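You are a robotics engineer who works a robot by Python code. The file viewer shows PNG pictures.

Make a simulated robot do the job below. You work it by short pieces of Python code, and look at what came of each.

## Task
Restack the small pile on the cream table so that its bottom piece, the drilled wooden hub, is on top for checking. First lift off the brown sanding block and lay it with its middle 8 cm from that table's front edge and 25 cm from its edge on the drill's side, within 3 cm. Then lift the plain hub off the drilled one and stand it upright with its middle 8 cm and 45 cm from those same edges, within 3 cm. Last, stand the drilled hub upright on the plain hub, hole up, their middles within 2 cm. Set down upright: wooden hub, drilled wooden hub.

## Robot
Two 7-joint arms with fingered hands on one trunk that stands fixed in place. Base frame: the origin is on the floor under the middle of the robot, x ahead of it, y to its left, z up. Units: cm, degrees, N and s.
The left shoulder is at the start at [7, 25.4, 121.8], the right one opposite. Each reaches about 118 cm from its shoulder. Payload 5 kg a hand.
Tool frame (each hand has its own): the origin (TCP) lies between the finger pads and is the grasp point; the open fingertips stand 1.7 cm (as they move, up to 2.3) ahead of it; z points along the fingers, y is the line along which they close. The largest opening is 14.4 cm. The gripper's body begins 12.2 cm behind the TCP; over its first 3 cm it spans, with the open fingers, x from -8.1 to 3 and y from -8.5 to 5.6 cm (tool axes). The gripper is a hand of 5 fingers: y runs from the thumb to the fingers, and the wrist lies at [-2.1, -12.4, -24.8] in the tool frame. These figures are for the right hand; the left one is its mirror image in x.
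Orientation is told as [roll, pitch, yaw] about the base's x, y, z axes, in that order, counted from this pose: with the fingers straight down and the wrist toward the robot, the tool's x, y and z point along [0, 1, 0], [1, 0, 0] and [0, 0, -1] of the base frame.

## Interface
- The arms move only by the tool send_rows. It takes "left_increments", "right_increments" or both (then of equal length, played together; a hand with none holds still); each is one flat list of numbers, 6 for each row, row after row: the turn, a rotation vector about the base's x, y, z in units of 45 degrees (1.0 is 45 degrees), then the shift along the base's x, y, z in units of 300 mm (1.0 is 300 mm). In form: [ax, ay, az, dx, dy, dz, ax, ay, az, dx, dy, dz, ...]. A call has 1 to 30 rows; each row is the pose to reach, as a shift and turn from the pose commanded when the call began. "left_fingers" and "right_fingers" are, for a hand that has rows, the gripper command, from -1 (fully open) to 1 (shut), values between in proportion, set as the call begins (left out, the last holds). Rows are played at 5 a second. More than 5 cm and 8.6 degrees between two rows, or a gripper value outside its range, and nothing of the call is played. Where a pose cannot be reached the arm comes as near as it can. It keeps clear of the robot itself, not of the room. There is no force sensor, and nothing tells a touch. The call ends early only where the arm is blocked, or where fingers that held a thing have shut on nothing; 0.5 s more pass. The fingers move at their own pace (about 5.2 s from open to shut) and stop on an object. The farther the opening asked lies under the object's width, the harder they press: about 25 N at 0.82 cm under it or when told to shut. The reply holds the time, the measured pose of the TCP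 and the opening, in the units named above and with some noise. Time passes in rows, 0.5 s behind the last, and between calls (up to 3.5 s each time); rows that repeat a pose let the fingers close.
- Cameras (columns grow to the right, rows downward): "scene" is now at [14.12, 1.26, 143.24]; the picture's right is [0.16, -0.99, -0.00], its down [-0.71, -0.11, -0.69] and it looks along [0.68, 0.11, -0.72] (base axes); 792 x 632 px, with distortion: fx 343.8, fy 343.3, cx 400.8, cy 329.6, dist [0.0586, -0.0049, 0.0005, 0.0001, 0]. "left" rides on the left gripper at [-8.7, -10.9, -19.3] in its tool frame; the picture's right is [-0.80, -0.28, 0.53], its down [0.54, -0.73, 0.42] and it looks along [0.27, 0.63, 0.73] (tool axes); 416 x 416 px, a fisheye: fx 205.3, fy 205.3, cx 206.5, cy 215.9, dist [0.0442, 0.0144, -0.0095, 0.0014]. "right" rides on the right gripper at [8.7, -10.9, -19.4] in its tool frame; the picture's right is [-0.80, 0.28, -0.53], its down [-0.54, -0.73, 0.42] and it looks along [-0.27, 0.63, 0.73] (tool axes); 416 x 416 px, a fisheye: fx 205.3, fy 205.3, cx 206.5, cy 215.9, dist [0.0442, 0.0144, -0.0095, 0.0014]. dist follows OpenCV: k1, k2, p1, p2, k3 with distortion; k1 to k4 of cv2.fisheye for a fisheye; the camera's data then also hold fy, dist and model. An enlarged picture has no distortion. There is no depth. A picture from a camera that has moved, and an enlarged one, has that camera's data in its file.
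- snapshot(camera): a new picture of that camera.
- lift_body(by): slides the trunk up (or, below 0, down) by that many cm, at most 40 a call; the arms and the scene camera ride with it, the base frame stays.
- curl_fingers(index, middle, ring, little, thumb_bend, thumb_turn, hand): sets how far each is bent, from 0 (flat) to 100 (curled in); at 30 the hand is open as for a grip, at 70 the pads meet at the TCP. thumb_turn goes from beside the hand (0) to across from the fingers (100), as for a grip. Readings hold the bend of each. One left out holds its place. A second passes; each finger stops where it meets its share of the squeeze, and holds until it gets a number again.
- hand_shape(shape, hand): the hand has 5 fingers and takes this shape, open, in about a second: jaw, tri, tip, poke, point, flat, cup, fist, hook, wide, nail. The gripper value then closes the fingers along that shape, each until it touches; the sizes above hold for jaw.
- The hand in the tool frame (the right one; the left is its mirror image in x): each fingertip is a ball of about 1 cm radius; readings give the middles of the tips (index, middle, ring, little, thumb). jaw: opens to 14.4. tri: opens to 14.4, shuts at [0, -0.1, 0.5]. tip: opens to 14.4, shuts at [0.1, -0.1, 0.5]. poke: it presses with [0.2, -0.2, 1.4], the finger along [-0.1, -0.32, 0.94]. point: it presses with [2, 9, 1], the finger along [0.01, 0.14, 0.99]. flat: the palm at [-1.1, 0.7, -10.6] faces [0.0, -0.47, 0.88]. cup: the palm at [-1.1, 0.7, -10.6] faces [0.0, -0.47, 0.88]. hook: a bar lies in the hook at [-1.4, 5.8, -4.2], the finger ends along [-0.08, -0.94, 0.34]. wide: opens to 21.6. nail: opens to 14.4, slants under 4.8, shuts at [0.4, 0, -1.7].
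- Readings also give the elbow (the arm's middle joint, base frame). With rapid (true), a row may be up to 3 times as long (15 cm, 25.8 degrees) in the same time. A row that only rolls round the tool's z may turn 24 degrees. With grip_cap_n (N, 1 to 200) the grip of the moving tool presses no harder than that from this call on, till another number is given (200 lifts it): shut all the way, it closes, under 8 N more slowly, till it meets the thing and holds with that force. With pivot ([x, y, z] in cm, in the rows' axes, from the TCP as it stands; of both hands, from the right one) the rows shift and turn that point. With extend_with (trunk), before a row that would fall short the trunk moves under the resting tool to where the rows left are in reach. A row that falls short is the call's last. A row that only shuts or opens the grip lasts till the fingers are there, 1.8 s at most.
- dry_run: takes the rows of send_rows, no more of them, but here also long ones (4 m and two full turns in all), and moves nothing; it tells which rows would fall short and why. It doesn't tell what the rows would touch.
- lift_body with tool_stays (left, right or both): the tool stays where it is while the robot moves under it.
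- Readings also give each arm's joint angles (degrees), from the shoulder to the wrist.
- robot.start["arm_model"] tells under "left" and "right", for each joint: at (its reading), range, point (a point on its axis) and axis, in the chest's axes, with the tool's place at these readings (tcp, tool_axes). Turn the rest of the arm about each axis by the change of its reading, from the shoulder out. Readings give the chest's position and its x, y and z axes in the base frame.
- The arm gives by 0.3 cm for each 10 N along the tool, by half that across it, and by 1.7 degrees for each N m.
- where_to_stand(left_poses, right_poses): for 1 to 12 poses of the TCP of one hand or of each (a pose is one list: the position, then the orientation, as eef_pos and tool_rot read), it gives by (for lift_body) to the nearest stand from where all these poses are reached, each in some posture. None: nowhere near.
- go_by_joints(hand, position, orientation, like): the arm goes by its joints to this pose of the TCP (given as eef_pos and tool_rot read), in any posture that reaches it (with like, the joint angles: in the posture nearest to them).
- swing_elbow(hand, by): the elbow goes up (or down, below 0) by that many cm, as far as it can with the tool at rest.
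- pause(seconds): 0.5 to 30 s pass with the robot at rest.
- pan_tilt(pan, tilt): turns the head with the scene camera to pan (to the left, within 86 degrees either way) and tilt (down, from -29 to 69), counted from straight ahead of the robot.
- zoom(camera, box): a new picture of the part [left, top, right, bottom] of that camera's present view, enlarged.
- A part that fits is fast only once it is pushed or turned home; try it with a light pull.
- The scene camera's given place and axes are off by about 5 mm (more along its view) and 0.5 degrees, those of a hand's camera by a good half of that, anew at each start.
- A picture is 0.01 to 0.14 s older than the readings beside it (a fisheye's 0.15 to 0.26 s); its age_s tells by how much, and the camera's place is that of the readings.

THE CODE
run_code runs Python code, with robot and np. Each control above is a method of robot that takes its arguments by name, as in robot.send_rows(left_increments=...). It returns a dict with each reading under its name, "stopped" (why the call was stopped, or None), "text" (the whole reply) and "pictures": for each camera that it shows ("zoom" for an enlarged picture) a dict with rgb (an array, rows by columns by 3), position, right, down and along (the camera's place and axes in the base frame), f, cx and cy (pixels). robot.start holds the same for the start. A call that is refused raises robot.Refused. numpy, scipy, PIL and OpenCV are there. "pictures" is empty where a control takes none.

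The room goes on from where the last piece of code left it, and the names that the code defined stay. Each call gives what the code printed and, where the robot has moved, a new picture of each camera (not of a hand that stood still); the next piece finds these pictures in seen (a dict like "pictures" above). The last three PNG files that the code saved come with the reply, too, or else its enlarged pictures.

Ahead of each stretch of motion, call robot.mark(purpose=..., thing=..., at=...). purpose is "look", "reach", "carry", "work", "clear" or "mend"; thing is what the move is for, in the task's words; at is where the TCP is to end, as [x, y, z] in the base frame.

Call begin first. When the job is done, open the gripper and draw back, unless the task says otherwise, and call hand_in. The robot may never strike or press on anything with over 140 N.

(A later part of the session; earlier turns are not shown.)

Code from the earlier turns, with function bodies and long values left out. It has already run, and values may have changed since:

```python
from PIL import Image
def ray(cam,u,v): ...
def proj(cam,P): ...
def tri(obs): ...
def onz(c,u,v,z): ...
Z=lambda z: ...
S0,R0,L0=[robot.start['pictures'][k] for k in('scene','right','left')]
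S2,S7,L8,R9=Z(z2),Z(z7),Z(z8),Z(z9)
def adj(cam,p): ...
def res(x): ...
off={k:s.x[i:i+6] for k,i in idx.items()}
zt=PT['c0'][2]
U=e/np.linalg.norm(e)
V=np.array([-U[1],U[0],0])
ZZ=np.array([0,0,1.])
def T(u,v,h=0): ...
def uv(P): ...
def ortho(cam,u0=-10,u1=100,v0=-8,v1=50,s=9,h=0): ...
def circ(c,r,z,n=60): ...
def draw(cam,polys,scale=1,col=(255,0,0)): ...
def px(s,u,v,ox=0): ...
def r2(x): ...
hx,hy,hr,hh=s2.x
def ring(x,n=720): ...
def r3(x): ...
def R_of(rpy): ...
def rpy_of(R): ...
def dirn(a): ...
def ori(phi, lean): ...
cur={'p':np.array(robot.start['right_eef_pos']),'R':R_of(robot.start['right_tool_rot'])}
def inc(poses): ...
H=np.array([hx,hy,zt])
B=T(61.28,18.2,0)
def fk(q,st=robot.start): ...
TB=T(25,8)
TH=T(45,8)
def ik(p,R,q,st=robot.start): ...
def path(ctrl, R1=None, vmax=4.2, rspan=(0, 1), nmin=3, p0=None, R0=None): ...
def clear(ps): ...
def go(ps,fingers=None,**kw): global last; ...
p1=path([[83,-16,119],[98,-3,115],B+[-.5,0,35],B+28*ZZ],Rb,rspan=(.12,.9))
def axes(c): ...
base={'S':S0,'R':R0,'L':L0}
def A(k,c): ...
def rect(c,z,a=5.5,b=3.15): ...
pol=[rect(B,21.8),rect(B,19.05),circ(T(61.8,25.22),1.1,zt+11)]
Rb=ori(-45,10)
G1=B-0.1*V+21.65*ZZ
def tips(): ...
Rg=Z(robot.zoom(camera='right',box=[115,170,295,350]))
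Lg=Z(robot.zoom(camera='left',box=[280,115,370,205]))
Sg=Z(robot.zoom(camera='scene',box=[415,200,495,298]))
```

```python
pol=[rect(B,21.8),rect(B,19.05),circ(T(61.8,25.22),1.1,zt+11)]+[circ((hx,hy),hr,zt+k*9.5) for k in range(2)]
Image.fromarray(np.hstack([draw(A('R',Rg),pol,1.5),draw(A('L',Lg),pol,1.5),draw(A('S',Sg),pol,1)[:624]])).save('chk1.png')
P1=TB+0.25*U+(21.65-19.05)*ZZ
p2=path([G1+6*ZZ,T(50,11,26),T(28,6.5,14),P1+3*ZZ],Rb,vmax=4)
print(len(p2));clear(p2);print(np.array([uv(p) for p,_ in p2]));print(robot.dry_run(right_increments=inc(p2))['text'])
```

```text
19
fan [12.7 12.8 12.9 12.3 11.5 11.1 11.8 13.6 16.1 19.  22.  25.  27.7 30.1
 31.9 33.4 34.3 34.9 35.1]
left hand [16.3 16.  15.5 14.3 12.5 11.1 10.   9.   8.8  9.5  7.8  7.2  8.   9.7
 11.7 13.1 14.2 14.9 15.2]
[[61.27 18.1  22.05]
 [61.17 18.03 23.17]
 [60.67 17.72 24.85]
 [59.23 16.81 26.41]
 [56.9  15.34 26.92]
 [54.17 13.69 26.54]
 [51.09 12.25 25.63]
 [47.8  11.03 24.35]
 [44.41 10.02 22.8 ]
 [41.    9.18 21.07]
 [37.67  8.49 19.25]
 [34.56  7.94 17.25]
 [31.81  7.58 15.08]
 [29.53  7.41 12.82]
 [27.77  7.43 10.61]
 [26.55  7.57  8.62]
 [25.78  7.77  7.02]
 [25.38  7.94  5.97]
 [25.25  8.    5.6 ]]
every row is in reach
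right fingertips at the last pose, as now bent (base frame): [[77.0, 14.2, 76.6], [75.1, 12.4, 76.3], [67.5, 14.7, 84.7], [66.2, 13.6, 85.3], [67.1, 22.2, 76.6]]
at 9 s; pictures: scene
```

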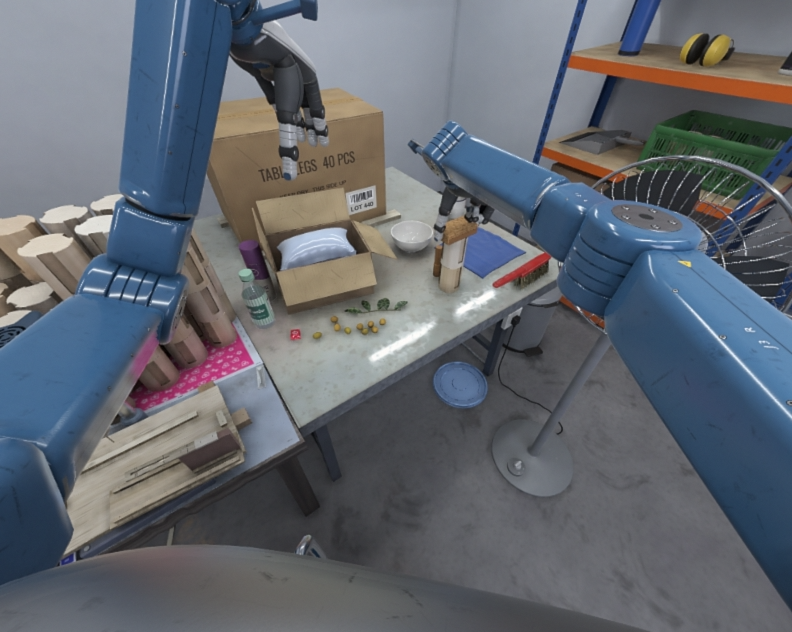

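View /workdir/runs/start0/chk1.png

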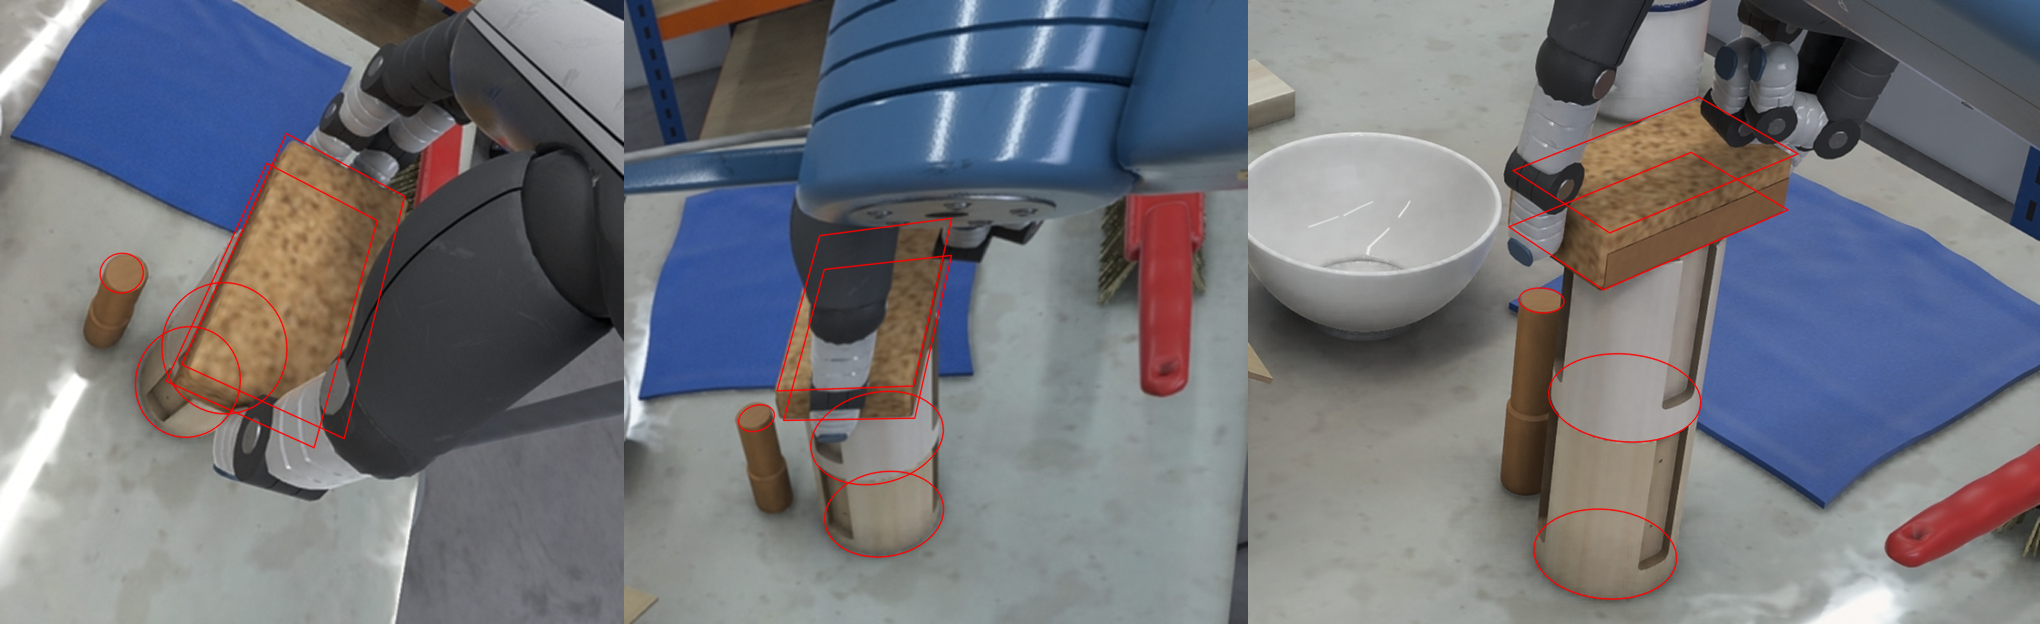

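```python
robot.mark(purpose='carry',thing='brown sanding block',at=[float(a) for a in P1])
go(p2);tips()
def box_at(cam,P,w,h=None):
    u,v=proj(cam,P)[0];h=h or w;Hh,W=cam['rgb'].shape[:2]
    u=np.clip(u,w/2,W-w/2);v=np.clip(v,h/2,Hh-h/2)
    return [int(u-w/2),int(v-h/2),int(u+w/2),int(v+h/2)]
nv=[0]
def views(P,pol=(),ws=100,wl=90,wr=190):
    global Sg,Lg,Rg
    rc=robot.snapshot(camera='right')['pictures']['right']
    Sg=A('S',Z(robot.zoom(camera='scene',box=box_at(S0,P,ws))));Lg=A('L',Z(robot.zoom(camera='left',box=box_at(L0,P,wl))));Rg=A('R',Z(robot.zoom(camera='right',box=box_at(rc,P,wr))))
    nv[0]+=1
    Image.fromarray(np.hstack([draw(Rg,pol,1.5),draw(Lg,pol,1.5),draw(Sg,pol,1)[:624]])).save('v%d.png'%nv[0]);print('v%d.png'%nv[0])
views(TB+4*ZZ,[rect(TB+0.25*U,3),rect(TB+0.25*U,5.75)])
```

```text
stopped None cmd [71.92 17.44 76.92] [ 10.  -0. -45.]
  time 14.2
  right_eef_pos [71.69, 17.4, 76.99]
  right_tool_rot [9.8, -0.1, -45.1]
  right_grip_width 10.55
  right_fingertips [[1.26, 5.91, 0.57], [-1.26, 6.0, 0.64], [-3.5, -0.63, -9.31], [-5.19, -0.76, -10.07], [-0.18, -6.58, 0.41]]
  right_bend [42.0, 42.0, 100.0, 100.0, 39.0, 99.0]
  right_joint angles [75.4, -1.4, -98.6, 83.3, -137.2, 99.4, -44.6]
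  right_elbow [52.11, -20.96, 109.57]
  left_eef_pos [80.31, 29.37, 118.77]
  chest position [0.89, 0.2, 121.7]
tips uvh [[31.03  9.15  5.33]
 [31.12  6.68  4.84]
 [18.54  7.71  5.23]]
v1.png
at 14 s; pictures: scene, right
```

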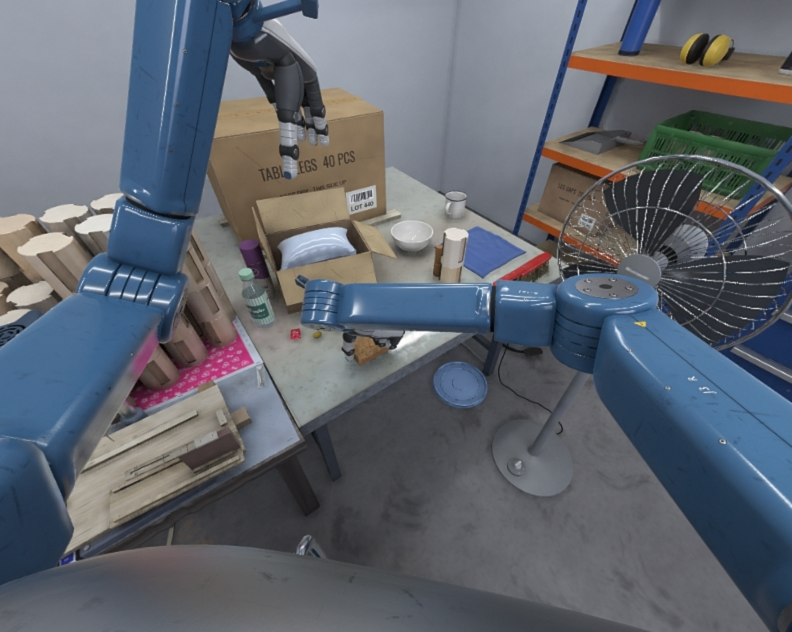

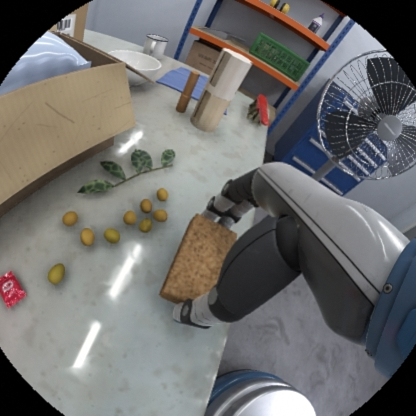

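View /workdir/runs/start0/v1.png

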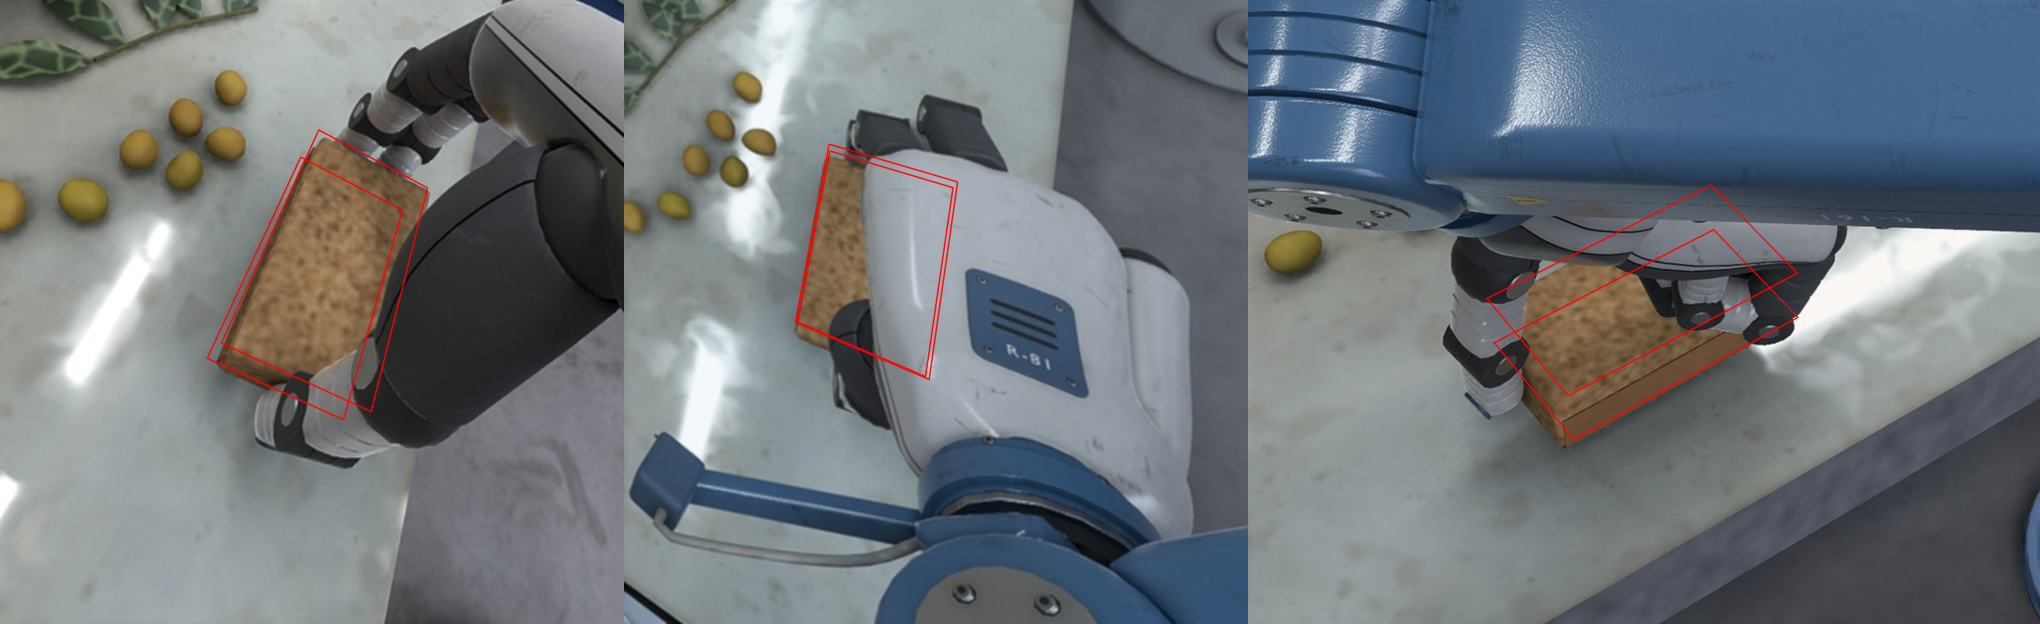

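```python
o1=tri([(Rg,*px(1.5,230,88)),(A('S',S2),361,357),(A('R',R9),134,164)]);o2=tri([(Rg,*px(1.5,226,144)),(A('S',S2),344.5,373),(A('R',R9),80,179)])
print(uv(o1[0]),o1[1],uv(o2[0]),o2[1])
dz=(uv(o1[0])[2]+uv(o2[0])[2])/2-0.73;print('dz',dz)
assert abs(dz)<0.35
go(path([P1+(dz/2-0.12)*ZZ],vmax=1.2));tips()
views(TB+2*ZZ,[rect(TB,0),rect(TB,2.75)])
if last['stopped'] is None:
    robot.mark(purpose='clear',thing='brown sanding block',at=[float(a) for a in cur['p']])
    go([(cur['p'],cur['R'])],fingers=-0.8)
views(TB+2*ZZ,[rect(TB,0),rect(TB,2.75)])
```

```text
[33.94 16.4   1.08] [0.17, 0.21, 0.06] [30.24 14.97  1.18] [0.21, 0.25, 0.06]
dz 0.39990741210865055
Traceback (most recent call last):
  File "code17", line 5, in <module>
    assert abs(dz)<0.35
           ^^^^^^^^^^^^
AssertionError
at 14 s; pictures: none, as the robot has not moved
```

View /workdir/runs/start0/v3.png

```text
The path /workdir/runs/start0/v3.png does not exist. Please provide a valid path.
```

```python
go(path([P1-0.1*ZZ],vmax=1.2));tips()
views(TB+2*ZZ,[rect(TB,0),rect(TB,2.75)])
if last['stopped'] is None:
    robot.mark(purpose='clear',thing='brown sanding block',at=[float(a) for a in cur['p']])
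    go([(cur['p'],cur['R'])],fingers=-0.8)
views(TB+2*ZZ,[rect(TB,0),rect(TB,2.75)])
```

```text
stopped None cmd [71.92 17.44 73.82] [ 10.  -0. -45.]
  time 15.4
  right_eef_pos [71.77, 17.38, 74.11]
  right_tool_rot [9.8, 0.0, -44.9]
  right_grip_width 10.5
  right_fingertips [[1.29, 6.02, 0.65], [-1.26, 6.0, 0.64], [-3.5, -0.63, -9.31], [-5.19, -0.76, -10.07], [-0.01, -6.69, 0.46]]
  right_bend [42.0, 42.0, 100.0, 100.0, 39.0, 99.0]
  right_joint angles [71.1, -1.7, -97.0, 81.0, -141.9, 99.0, -46.5]
  right_elbow [50.93, -20.66, 106.36]
  left_eef_pos [80.32, 29.22, 118.83]
  chest position [0.84, 0.25, 121.83]
tips uvh [[31.2   9.26  2.37]
 [31.19  6.74  1.95]
 [18.5   7.9   2.34]]
v2.png
stopped None cmd [71.92 17.44 73.82] [ 10.  -0. -45.]
  time 17.1
  right_eef_pos [71.75, 17.49, 73.98]
  right_tool_rot [9.9, -0.2, -45.0]
  right_grip_width 12.97
  right_fingertips [[1.24, 7.52, 0.63], [-1.24, 7.62, 0.63], [-3.53, -0.99, -7.88], [-5.25, -1.1, -9.0], [0.01, -7.62, 0.4]]
  right_bend [34.0, 33.0, 95.0, 97.0, 34.0, 98.0]
  right_joint angles [71.1, -1.6, -97.1, 81.1, -142.0, 99.0, -46.3]
  right_elbow [50.83, -20.6, 106.45]
  left_eef_pos [80.33, 29.23, 118.81]
  chest position [0.84, 0.26, 121.81]
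v3.png
at 17 s; pictures: scene, right
```

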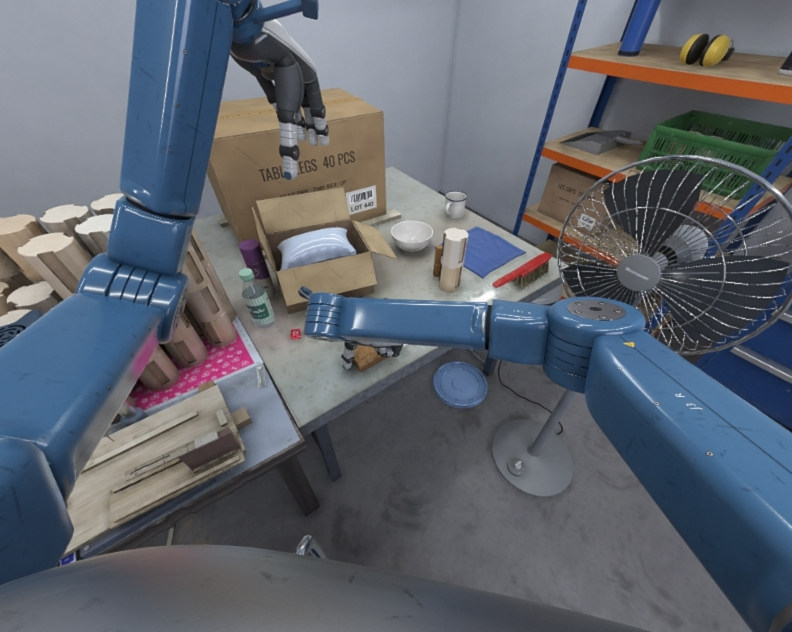

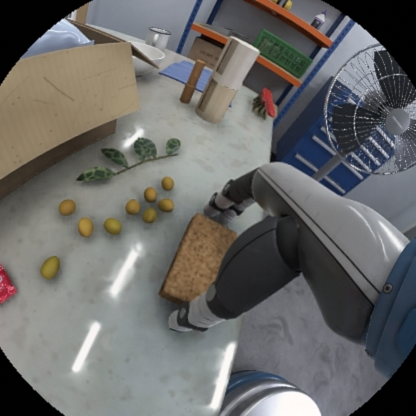

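View /workdir/runs/start0/v2.png

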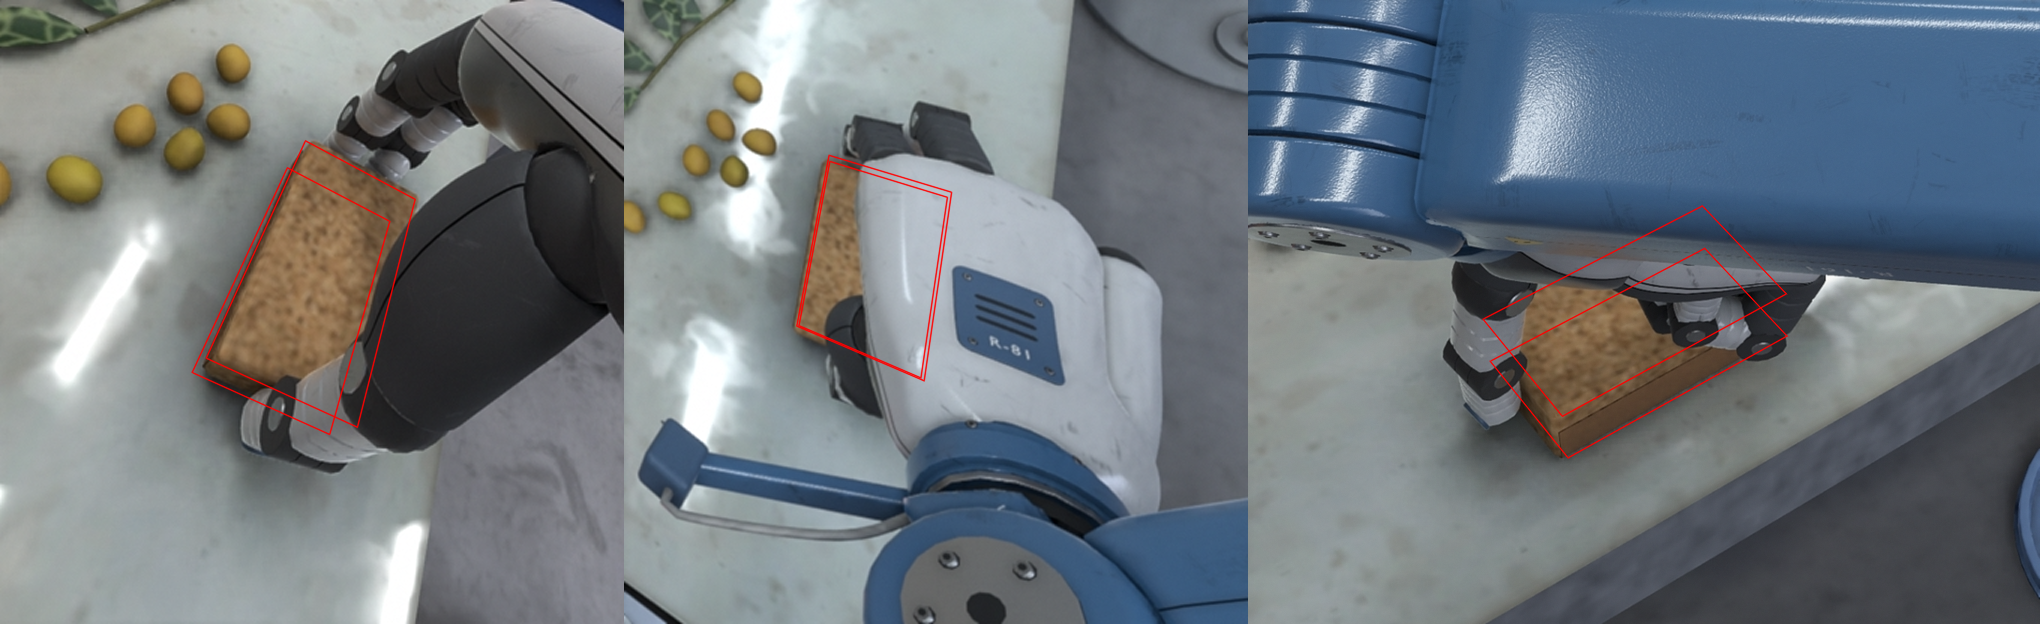

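View /workdir/runs/start0/v3.png

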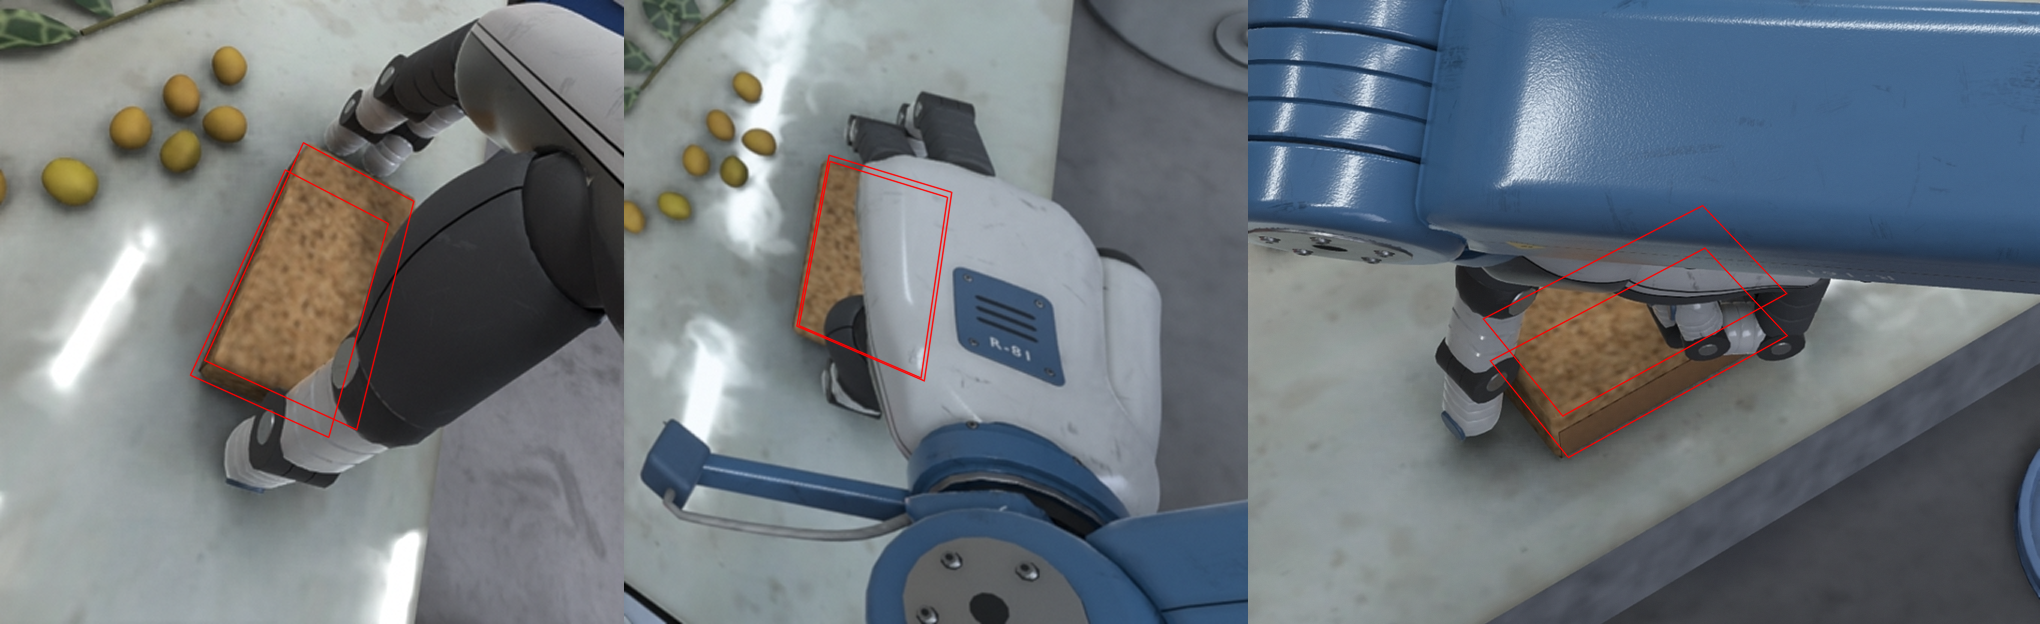

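```python
Rh=ori(-52,28);hd=dirn(38)
G2=H-0.35*hd+16.8*ZZ
def hubclear(ps,cyls,w):
    Q=np.array([[1.25,w/2+1,.6,1.2],[-1.25,w/2+1,.6,1.2],[0,-w/2-1,.4,1.3],[-3.7,.5,-5,1.4],[-5.8,.5,-6,1.4],[-3.7,3.5,-5.5,1.4],[-6,3.5,-6,1.4],[1.5,w/2+3,-2.5,1.4],[-1.3,w/2+3,-2.5,1.4]])
    for c,r,top in cyls:
        o=[]
        for p,R in ps:
            P=p+Q[:,:3]@R.T
            o.append((np.hypot(np.maximum(np.linalg.norm(P[:,:2]-c[:2],axis=1)-r,0),np.maximum(P[:,2]-zt-top,0))-Q[:,3]).min())
        print(np.round(o,1))
    return min(o)
p3=path([cur['p']+7*ZZ,T(42,8,21),T(56,14,26.5),G2+6.5*ZZ-0.7*hd],Rh,rspan=(.12,.85))
clear(p3);m=hubclear(p3,[(H,3.6,19.05)],13);d=robot.dry_run(right_increments=inc(p3));print(d['text'])
assert m>1.5 and 'every row' in d['text']
robot.mark(purpose='reach',thing='plain wooden hub',at=[float(a) for a in G2])
go(p3);tips()
hubs=[circ((hx,hy),hr,zt+k*9.52) for k in range(3)]
views(H+17*ZZ,hubs)
```

```text
fan [35.5 35.2 34.5 33.2 31.4 28.9 26.  22.9 19.6 16.5 13.7 11.4  9.8  9.1
  9.3  9.5  9.5  9.5]
left hand [17.2 16.3 14.8 13.  11.5  9.5  8.6  8.9 10.4 12.7 12.9 13.6 14.3 15.4
 16.5 17.5 18.1 18.4]
[23.  22.9 22.5 21.6 20.  17.9 15.4 12.8 10.4  8.3  6.   4.9  4.6  4.2
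  3.9  3.9  3.9  4. ]
every row is in reach
right fingertips at the last pose, as now bent (base frame): [[109.2, -6.5, 94.7], [107.6, -7.9, 93.6], [97.6, -4.8, 100.0], [95.9, -5.9, 100.2], [99.0, 4.7, 94.3]]
stopped None cmd [103.75  -1.44  94.62] [ 28.   0. -52.]
  time 21.4
  right_eef_pos [103.68, -1.43, 94.63]
  right_tool_rot [28.1, 0.0, -51.9]
  right_grip_width 12.92
  right_fingertips [[1.24, 7.52, 0.63], [-1.25, 7.44, 0.62], [-3.53, -0.99, -7.88], [-5.18, -1.12, -8.8], [0.01, -7.62, 0.4]]
  right_bend [34.0, 34.0, 95.0, 96.0, 34.0, 98.0]
  right_joint angles [85.2, 10.5, -88.9, 59.5, -138.2, 73.4, -61.7]
  right_elbow [53.5, -30.66, 118.33]
  left_eef_pos [80.33, 29.26, 118.8]
  chest position [0.78, 0.3, 121.86]
tips uvh [[68.67 17.66 23.34]
 [68.33 15.49 22.18]
 [53.49 18.27 22.96]]
v4.png
at 21 s; pictures: scene, right
```

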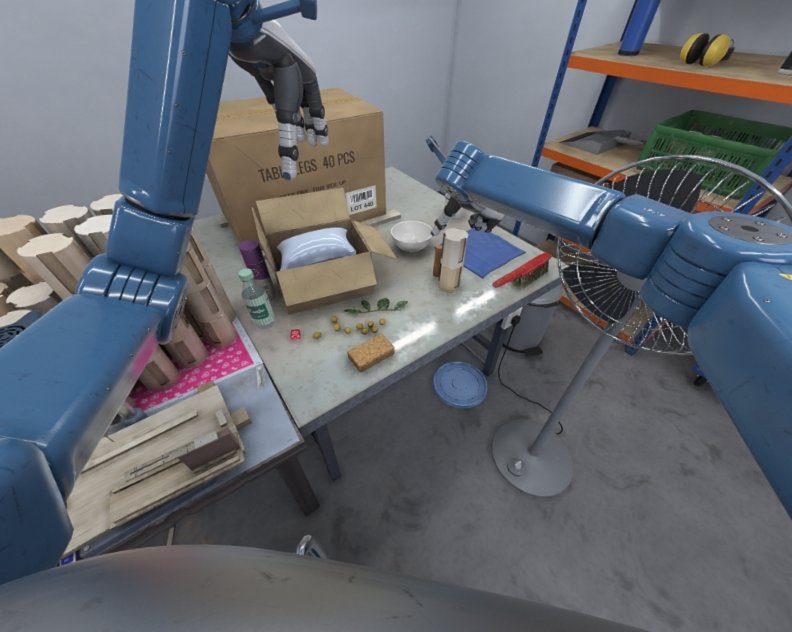

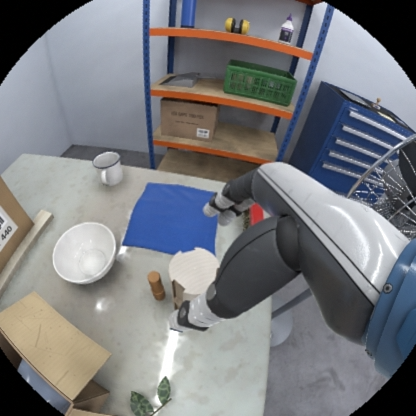

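View /workdir/runs/start0/v4.png

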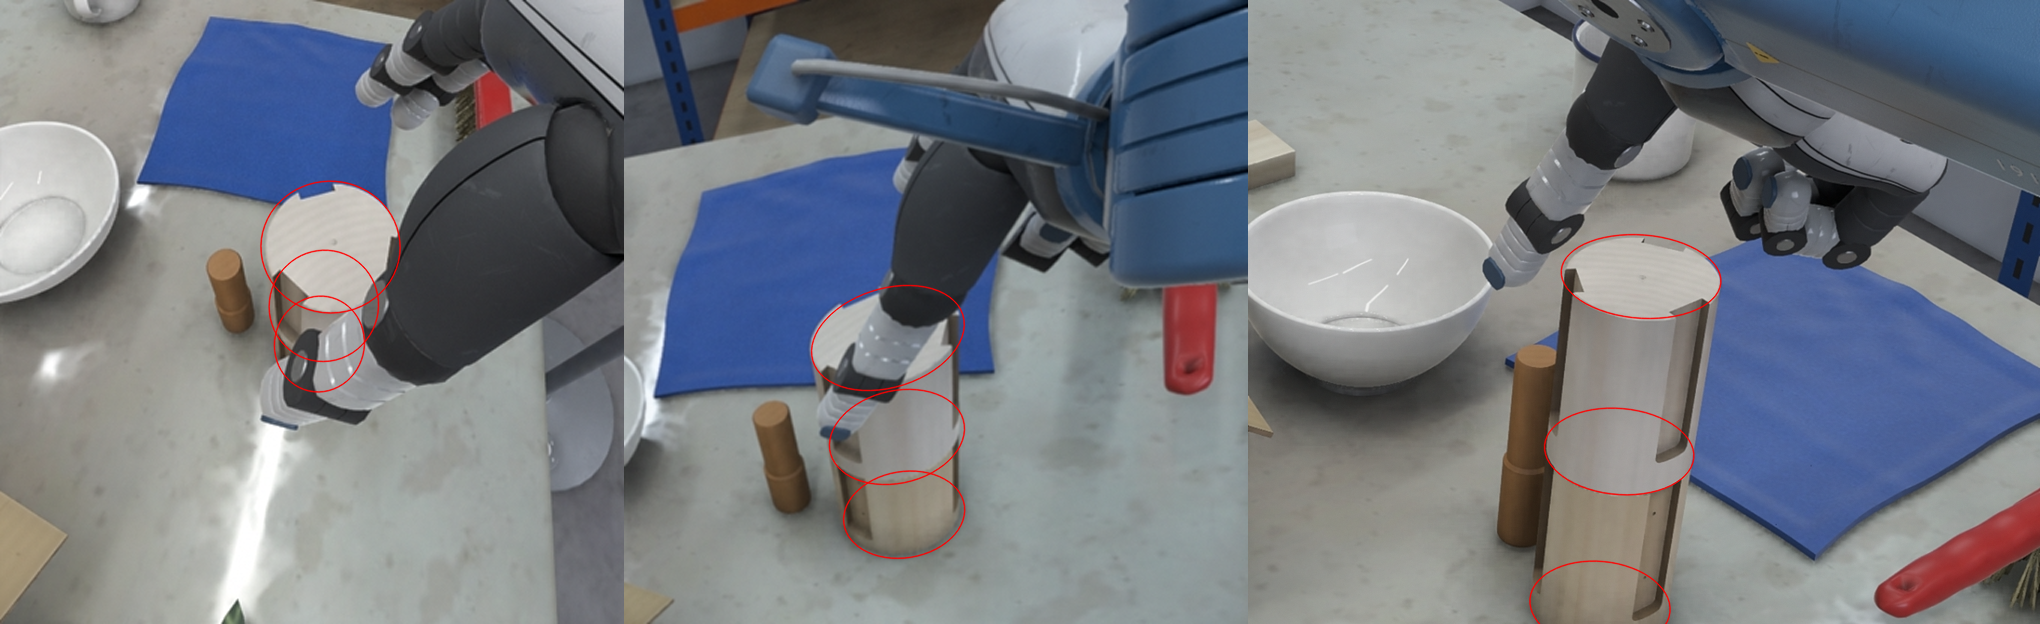

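```python
c,r=tri([(Rg,*px(1.5,334,243)),(Sg,1642-1248,277)]);print(uv(c),r)
G2=H-0.35*hd+16.8*ZZ+0.1*dirn(-52)
go(path([G2+2.5*ZZ-0.1*hd,G2],vmax=1.8),fingers=-0.35)
if last['stopped'] is None:
    go([(G2,Rh)],fingers=1,grip_cap_n=18)
tips();views(H+15*ZZ,hubs)
```

```text
[61.15 18.09 19.03] [0.01, 0.01]
stopped None cmd [104.36  -1.08  88.12] [ 28.   0. -52.]
  time 23.1
  right_eef_pos [104.07, -1.03, 88.09]
  right_tool_rot [28.1, -0.1, -51.9]
  right_grip_width 9.69
  right_fingertips [[1.18, 5.78, 0.55], [-1.35, 5.95, 0.59], [-3.55, -1.04, -7.82], [-5.1, -1.24, -8.8], [0.04, -5.81, 0.38]]
  right_bend [43.0, 43.0, 95.0, 96.0, 43.0, 99.0]
  right_joint angles [81.5, 8.6, -90.9, 55.4, -140.5, 69.1, -59.9]
  right_elbow [53.24, -28.67, 115.1]
  left_eef_pos [80.33, 29.24, 118.81]
  chest position [0.78, 0.3, 121.86]
stopped None cmd [104.36  -1.08  88.12] [ 28.   0. -52.]
  time 25.9
  right_eef_pos [104.11, -1.07, 88.08]
  right_tool_rot [28.1, 0.0, -51.9]
  right_grip_width 6.19
  right_fingertips [[1.28, 3.87, 0.51], [-1.26, 3.99, 0.49], [-3.67, -0.78, -9.33], [-5.18, -0.8, -10.0], [-0.1, -4.41, 0.43]]
  right_bend [54.0, 54.0, 100.0, 100.0, 53.0, 100.0]
  right_joint angles [81.5, 8.6, -90.9, 55.4, -140.4, 69.1, -60.0]
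  right_elbow [53.24, -28.67, 115.1]
  left_eef_pos [80.36, 29.24, 118.79]
  chest position [0.81, 0.31, 121.86]
tips uvh [[65.09 18.64 16.91]
 [64.94 16.39 15.74]
 [56.72 18.37 16.33]]
v5.png
at 26 s; pictures: scene, right
```

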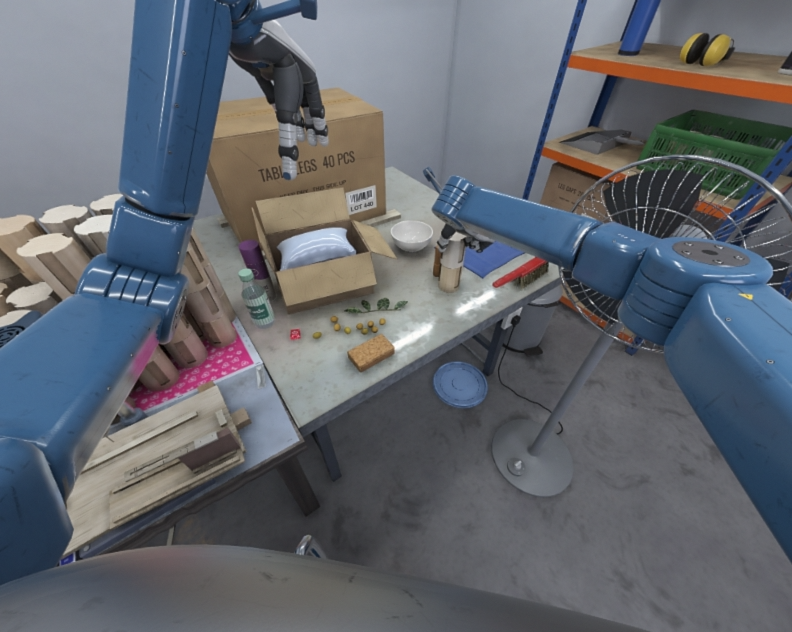

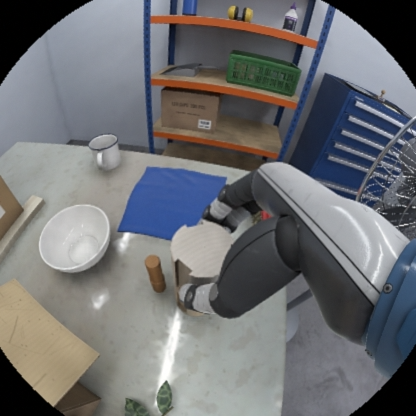

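View /workdir/runs/start0/v5.png

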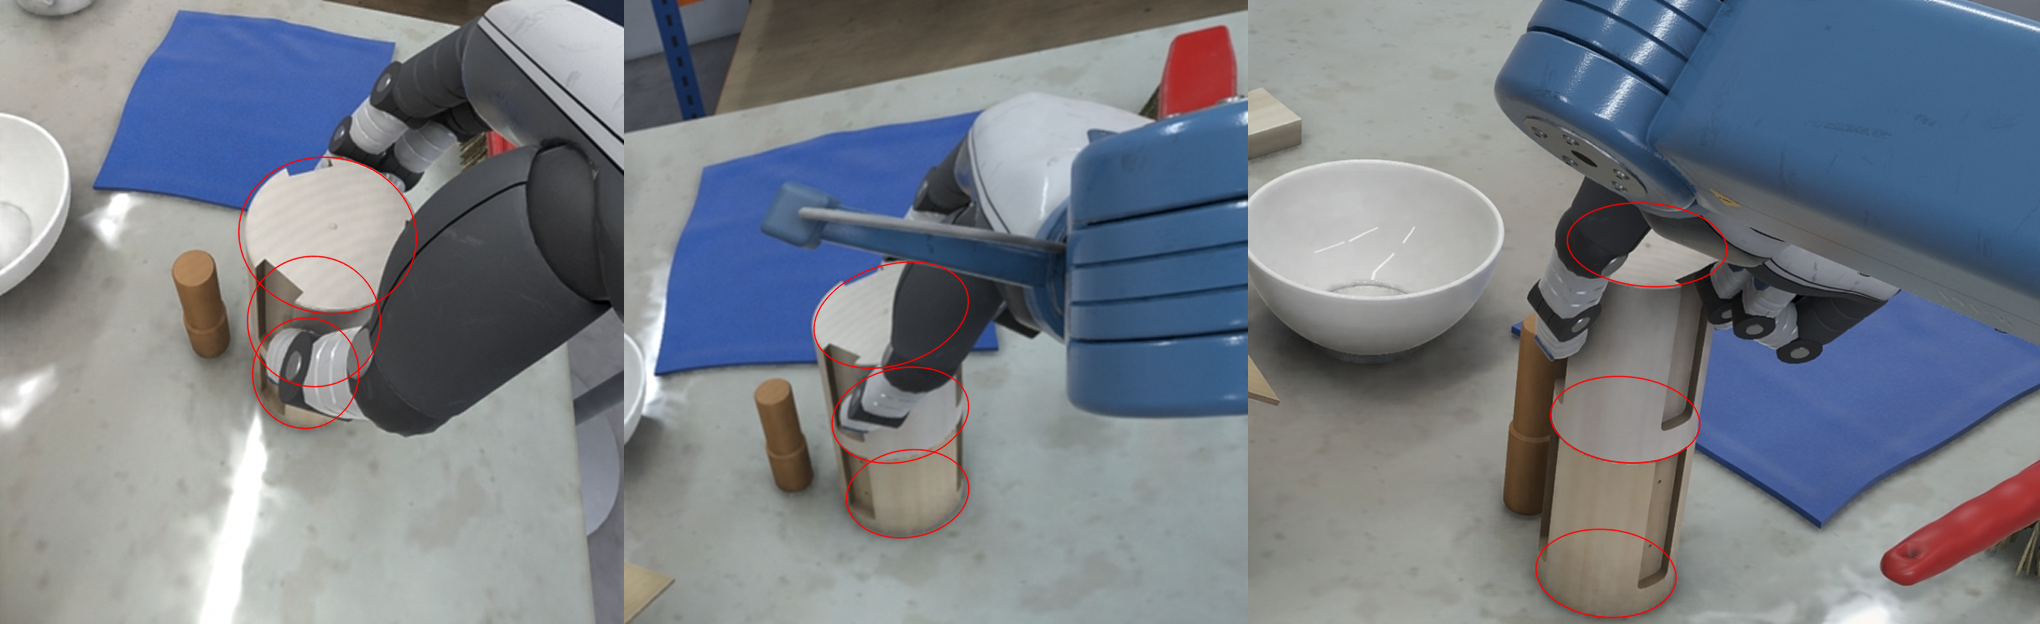

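```python
P2=TH+(G2-H)-9.52*ZZ
p4=path([G2+4.5*ZZ,(G2+P2)/2+8.5*ZZ,P2+9*ZZ,P2+2.5*ZZ],vmax=3.2)
print(np.array([[np.linalg.norm((p-G2)[:2]),(p-G2)[2]] for p,_ in p4]).T);clear(p4)
d=robot.dry_run(right_increments=inc(p4));assert 'every row' in d['text'],d['text']
robot.mark(purpose='carry',thing='plain wooden hub',at=[float(a) for a in P2])
go(p4);tips()
views(TH+8*ZZ,[circ(TH,hr,zt+2.5),circ(TH,hr,zt+12.02)])
```

```text
[[ 0.01  0.17  0.97  2.93  5.53  8.33 11.2  13.97 16.41 18.02 18.82 19.12
  19.18 19.19]
 [ 0.41  1.53  3.06  4.05  4.05  3.6   2.83  1.79  0.34 -1.68 -3.76 -5.48
  -6.61 -7.02]]
fan [10.2 10.   9.9  9.8  9.6  9.8 10.6 12.  13.5 14.8 15.5 16.  16.2 16.3]
left hand [19.9 19.4 18.6 17.5 16.5 15.8 15.7 16.  16.9 17.9 18.6 19.5 20.2 20.4]
stopped None cmd [85.65  3.16 81.1 ] [ 28.   0. -52.]
  time 29.1
  right_eef_pos [85.26, 3.33, 81.15]
  right_tool_rot [27.8, -0.1, -51.9]
  right_grip_width 6.19
  right_fingertips [[1.28, 3.87, 0.51], [-1.26, 3.99, 0.49], [-3.6, -0.74, -9.27], [-5.18, -0.8, -10.0], [-0.1, -4.41, 0.43]]
  right_bend [54.0, 54.0, 100.0, 100.0, 53.0, 100.0]
  right_joint angles [76.3, 16.4, -95.6, 88.8, -148.5, 86.2, -38.7]
  right_elbow [51.31, -35.11, 110.66]
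  left_eef_pos [80.34, 29.25, 118.8]
  chest position [0.79, 0.01, 121.86]
tips uvh [[48.66  8.39  9.98]
 [48.52  6.14  8.82]
 [40.3   8.12  9.4 ]]
v6.png
at 29 s; pictures: scene, right
```

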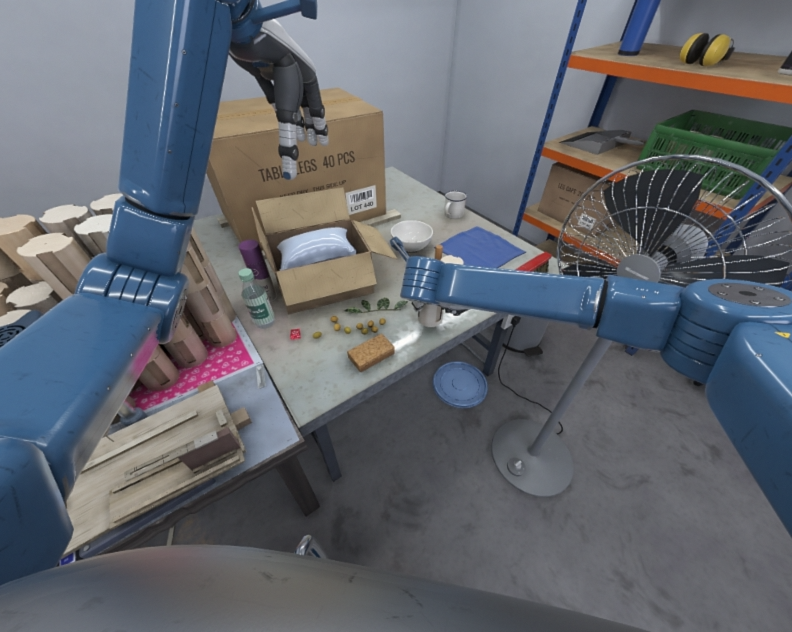

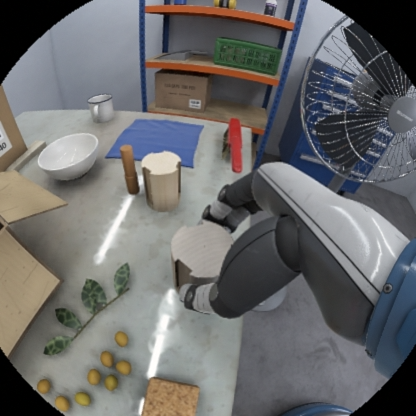

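View /workdir/runs/start0/v6.png

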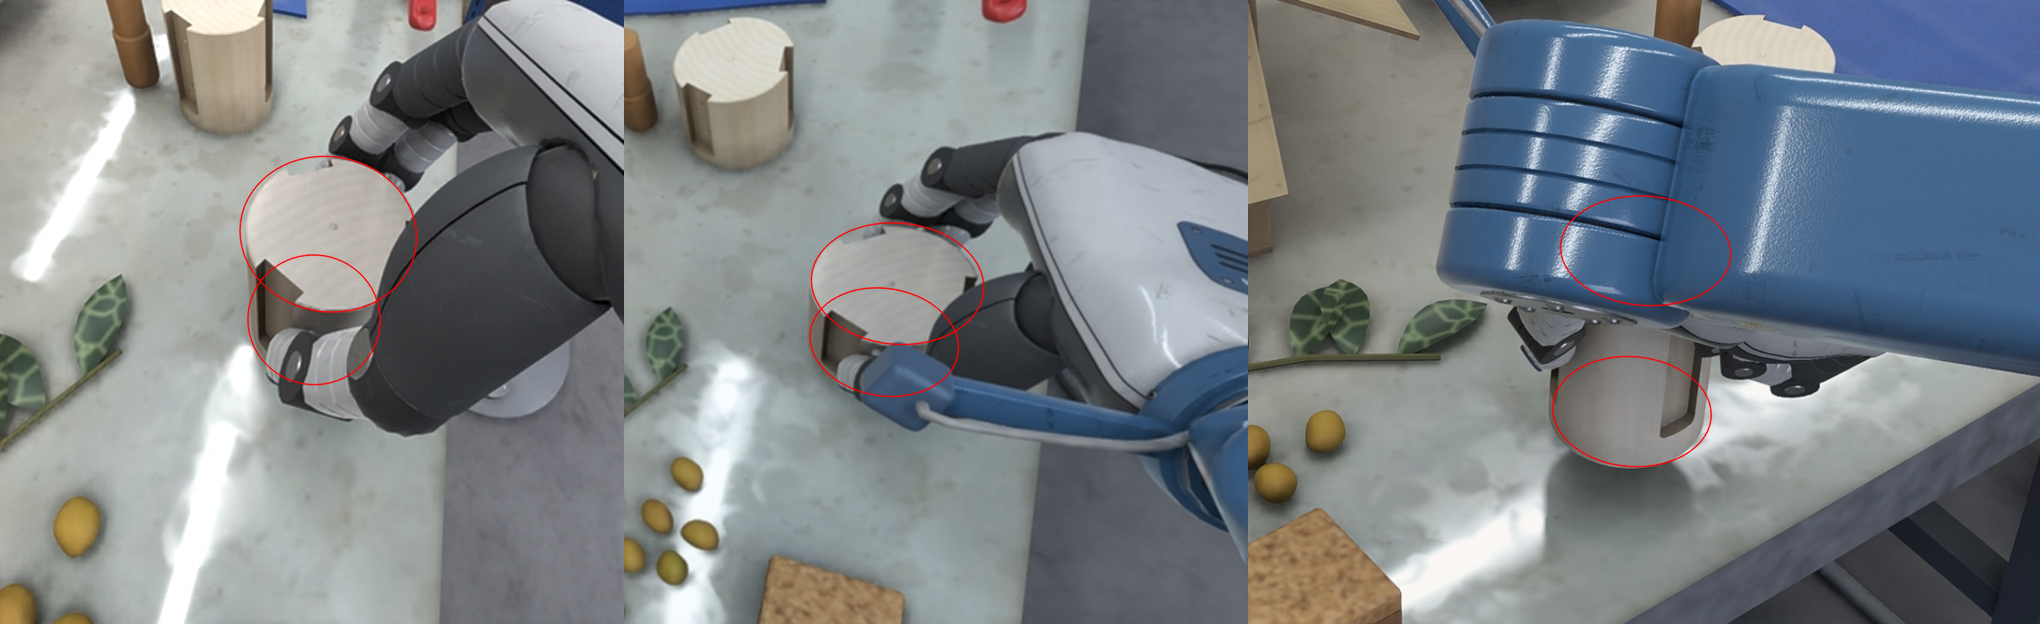

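```python
go(path([P2+0.2*U-0.15*ZZ],vmax=1.0));tips()
if last['stopped'] is None:
    robot.mark(purpose='clear',thing='plain wooden hub',at=[float(a) for a in cur['p']])
    go([(cur['p'],cur['R'])],fingers=-0.42)
views(TH+8*ZZ,[circ(TH,hr,zt),circ(TH,hr,zt+9.52)])
views(H+7*ZZ,[],ws=50,wl=42,wr=66)
```

```text
stopped None cmd [85.79  3.01 78.45] [ 28.   0. -52.]
  time 30.9
  right_eef_pos [85.55, 2.92, 78.56]
  right_tool_rot [27.8, -0.2, -51.9]
  right_grip_width 6.16
  right_fingertips [[1.28, 3.87, 0.51], [-1.26, 3.99, 0.49], [-3.59, -0.61, -9.23], [-5.18, -0.8, -10.0], [0.03, -4.4, 0.52]]
  right_bend [54.0, 54.0, 100.0, 100.0, 53.0, 100.0]
  right_joint angles [74.8, 16.1, -96.7, 87.1, -150.0, 84.4, -38.0]
  right_elbow [51.32, -35.27, 109.24]
  left_eef_pos [80.33, 29.24, 118.79]
  chest position [0.76, 0.01, 121.86]
tips uvh [[49.16  8.31  7.4 ]
 [49.02  6.05  6.23]
 [40.82  8.19  6.78]]
stopped None cmd [85.79  3.01 78.45] [ 28.   0. -52.]
  time 32.7
  right_eef_pos [85.66, 3.07, 78.59]
  right_tool_rot [27.8, -0.1, -51.9]
  right_grip_width 10.18
  right_fingertips [[1.31, 6.06, 0.63], [-1.22, 6.12, 0.59], [-3.54, -1.01, -7.91], [-5.16, -1.13, -8.83], [0.0, -6.15, 0.38]]
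  right_bend [42.0, 42.0, 95.0, 96.0, 42.0, 99.0]
  right_joint angles [74.7, 16.0, -96.7, 86.9, -150.0, 84.3, -38.0]
  right_elbow [50.99, -34.91, 109.28]
  left_eef_pos [80.34, 29.24, 118.8]
  chest position [0.77, 0.01, 121.86]
v7.png
v8.png
at 33 s; pictures: scene, right
```

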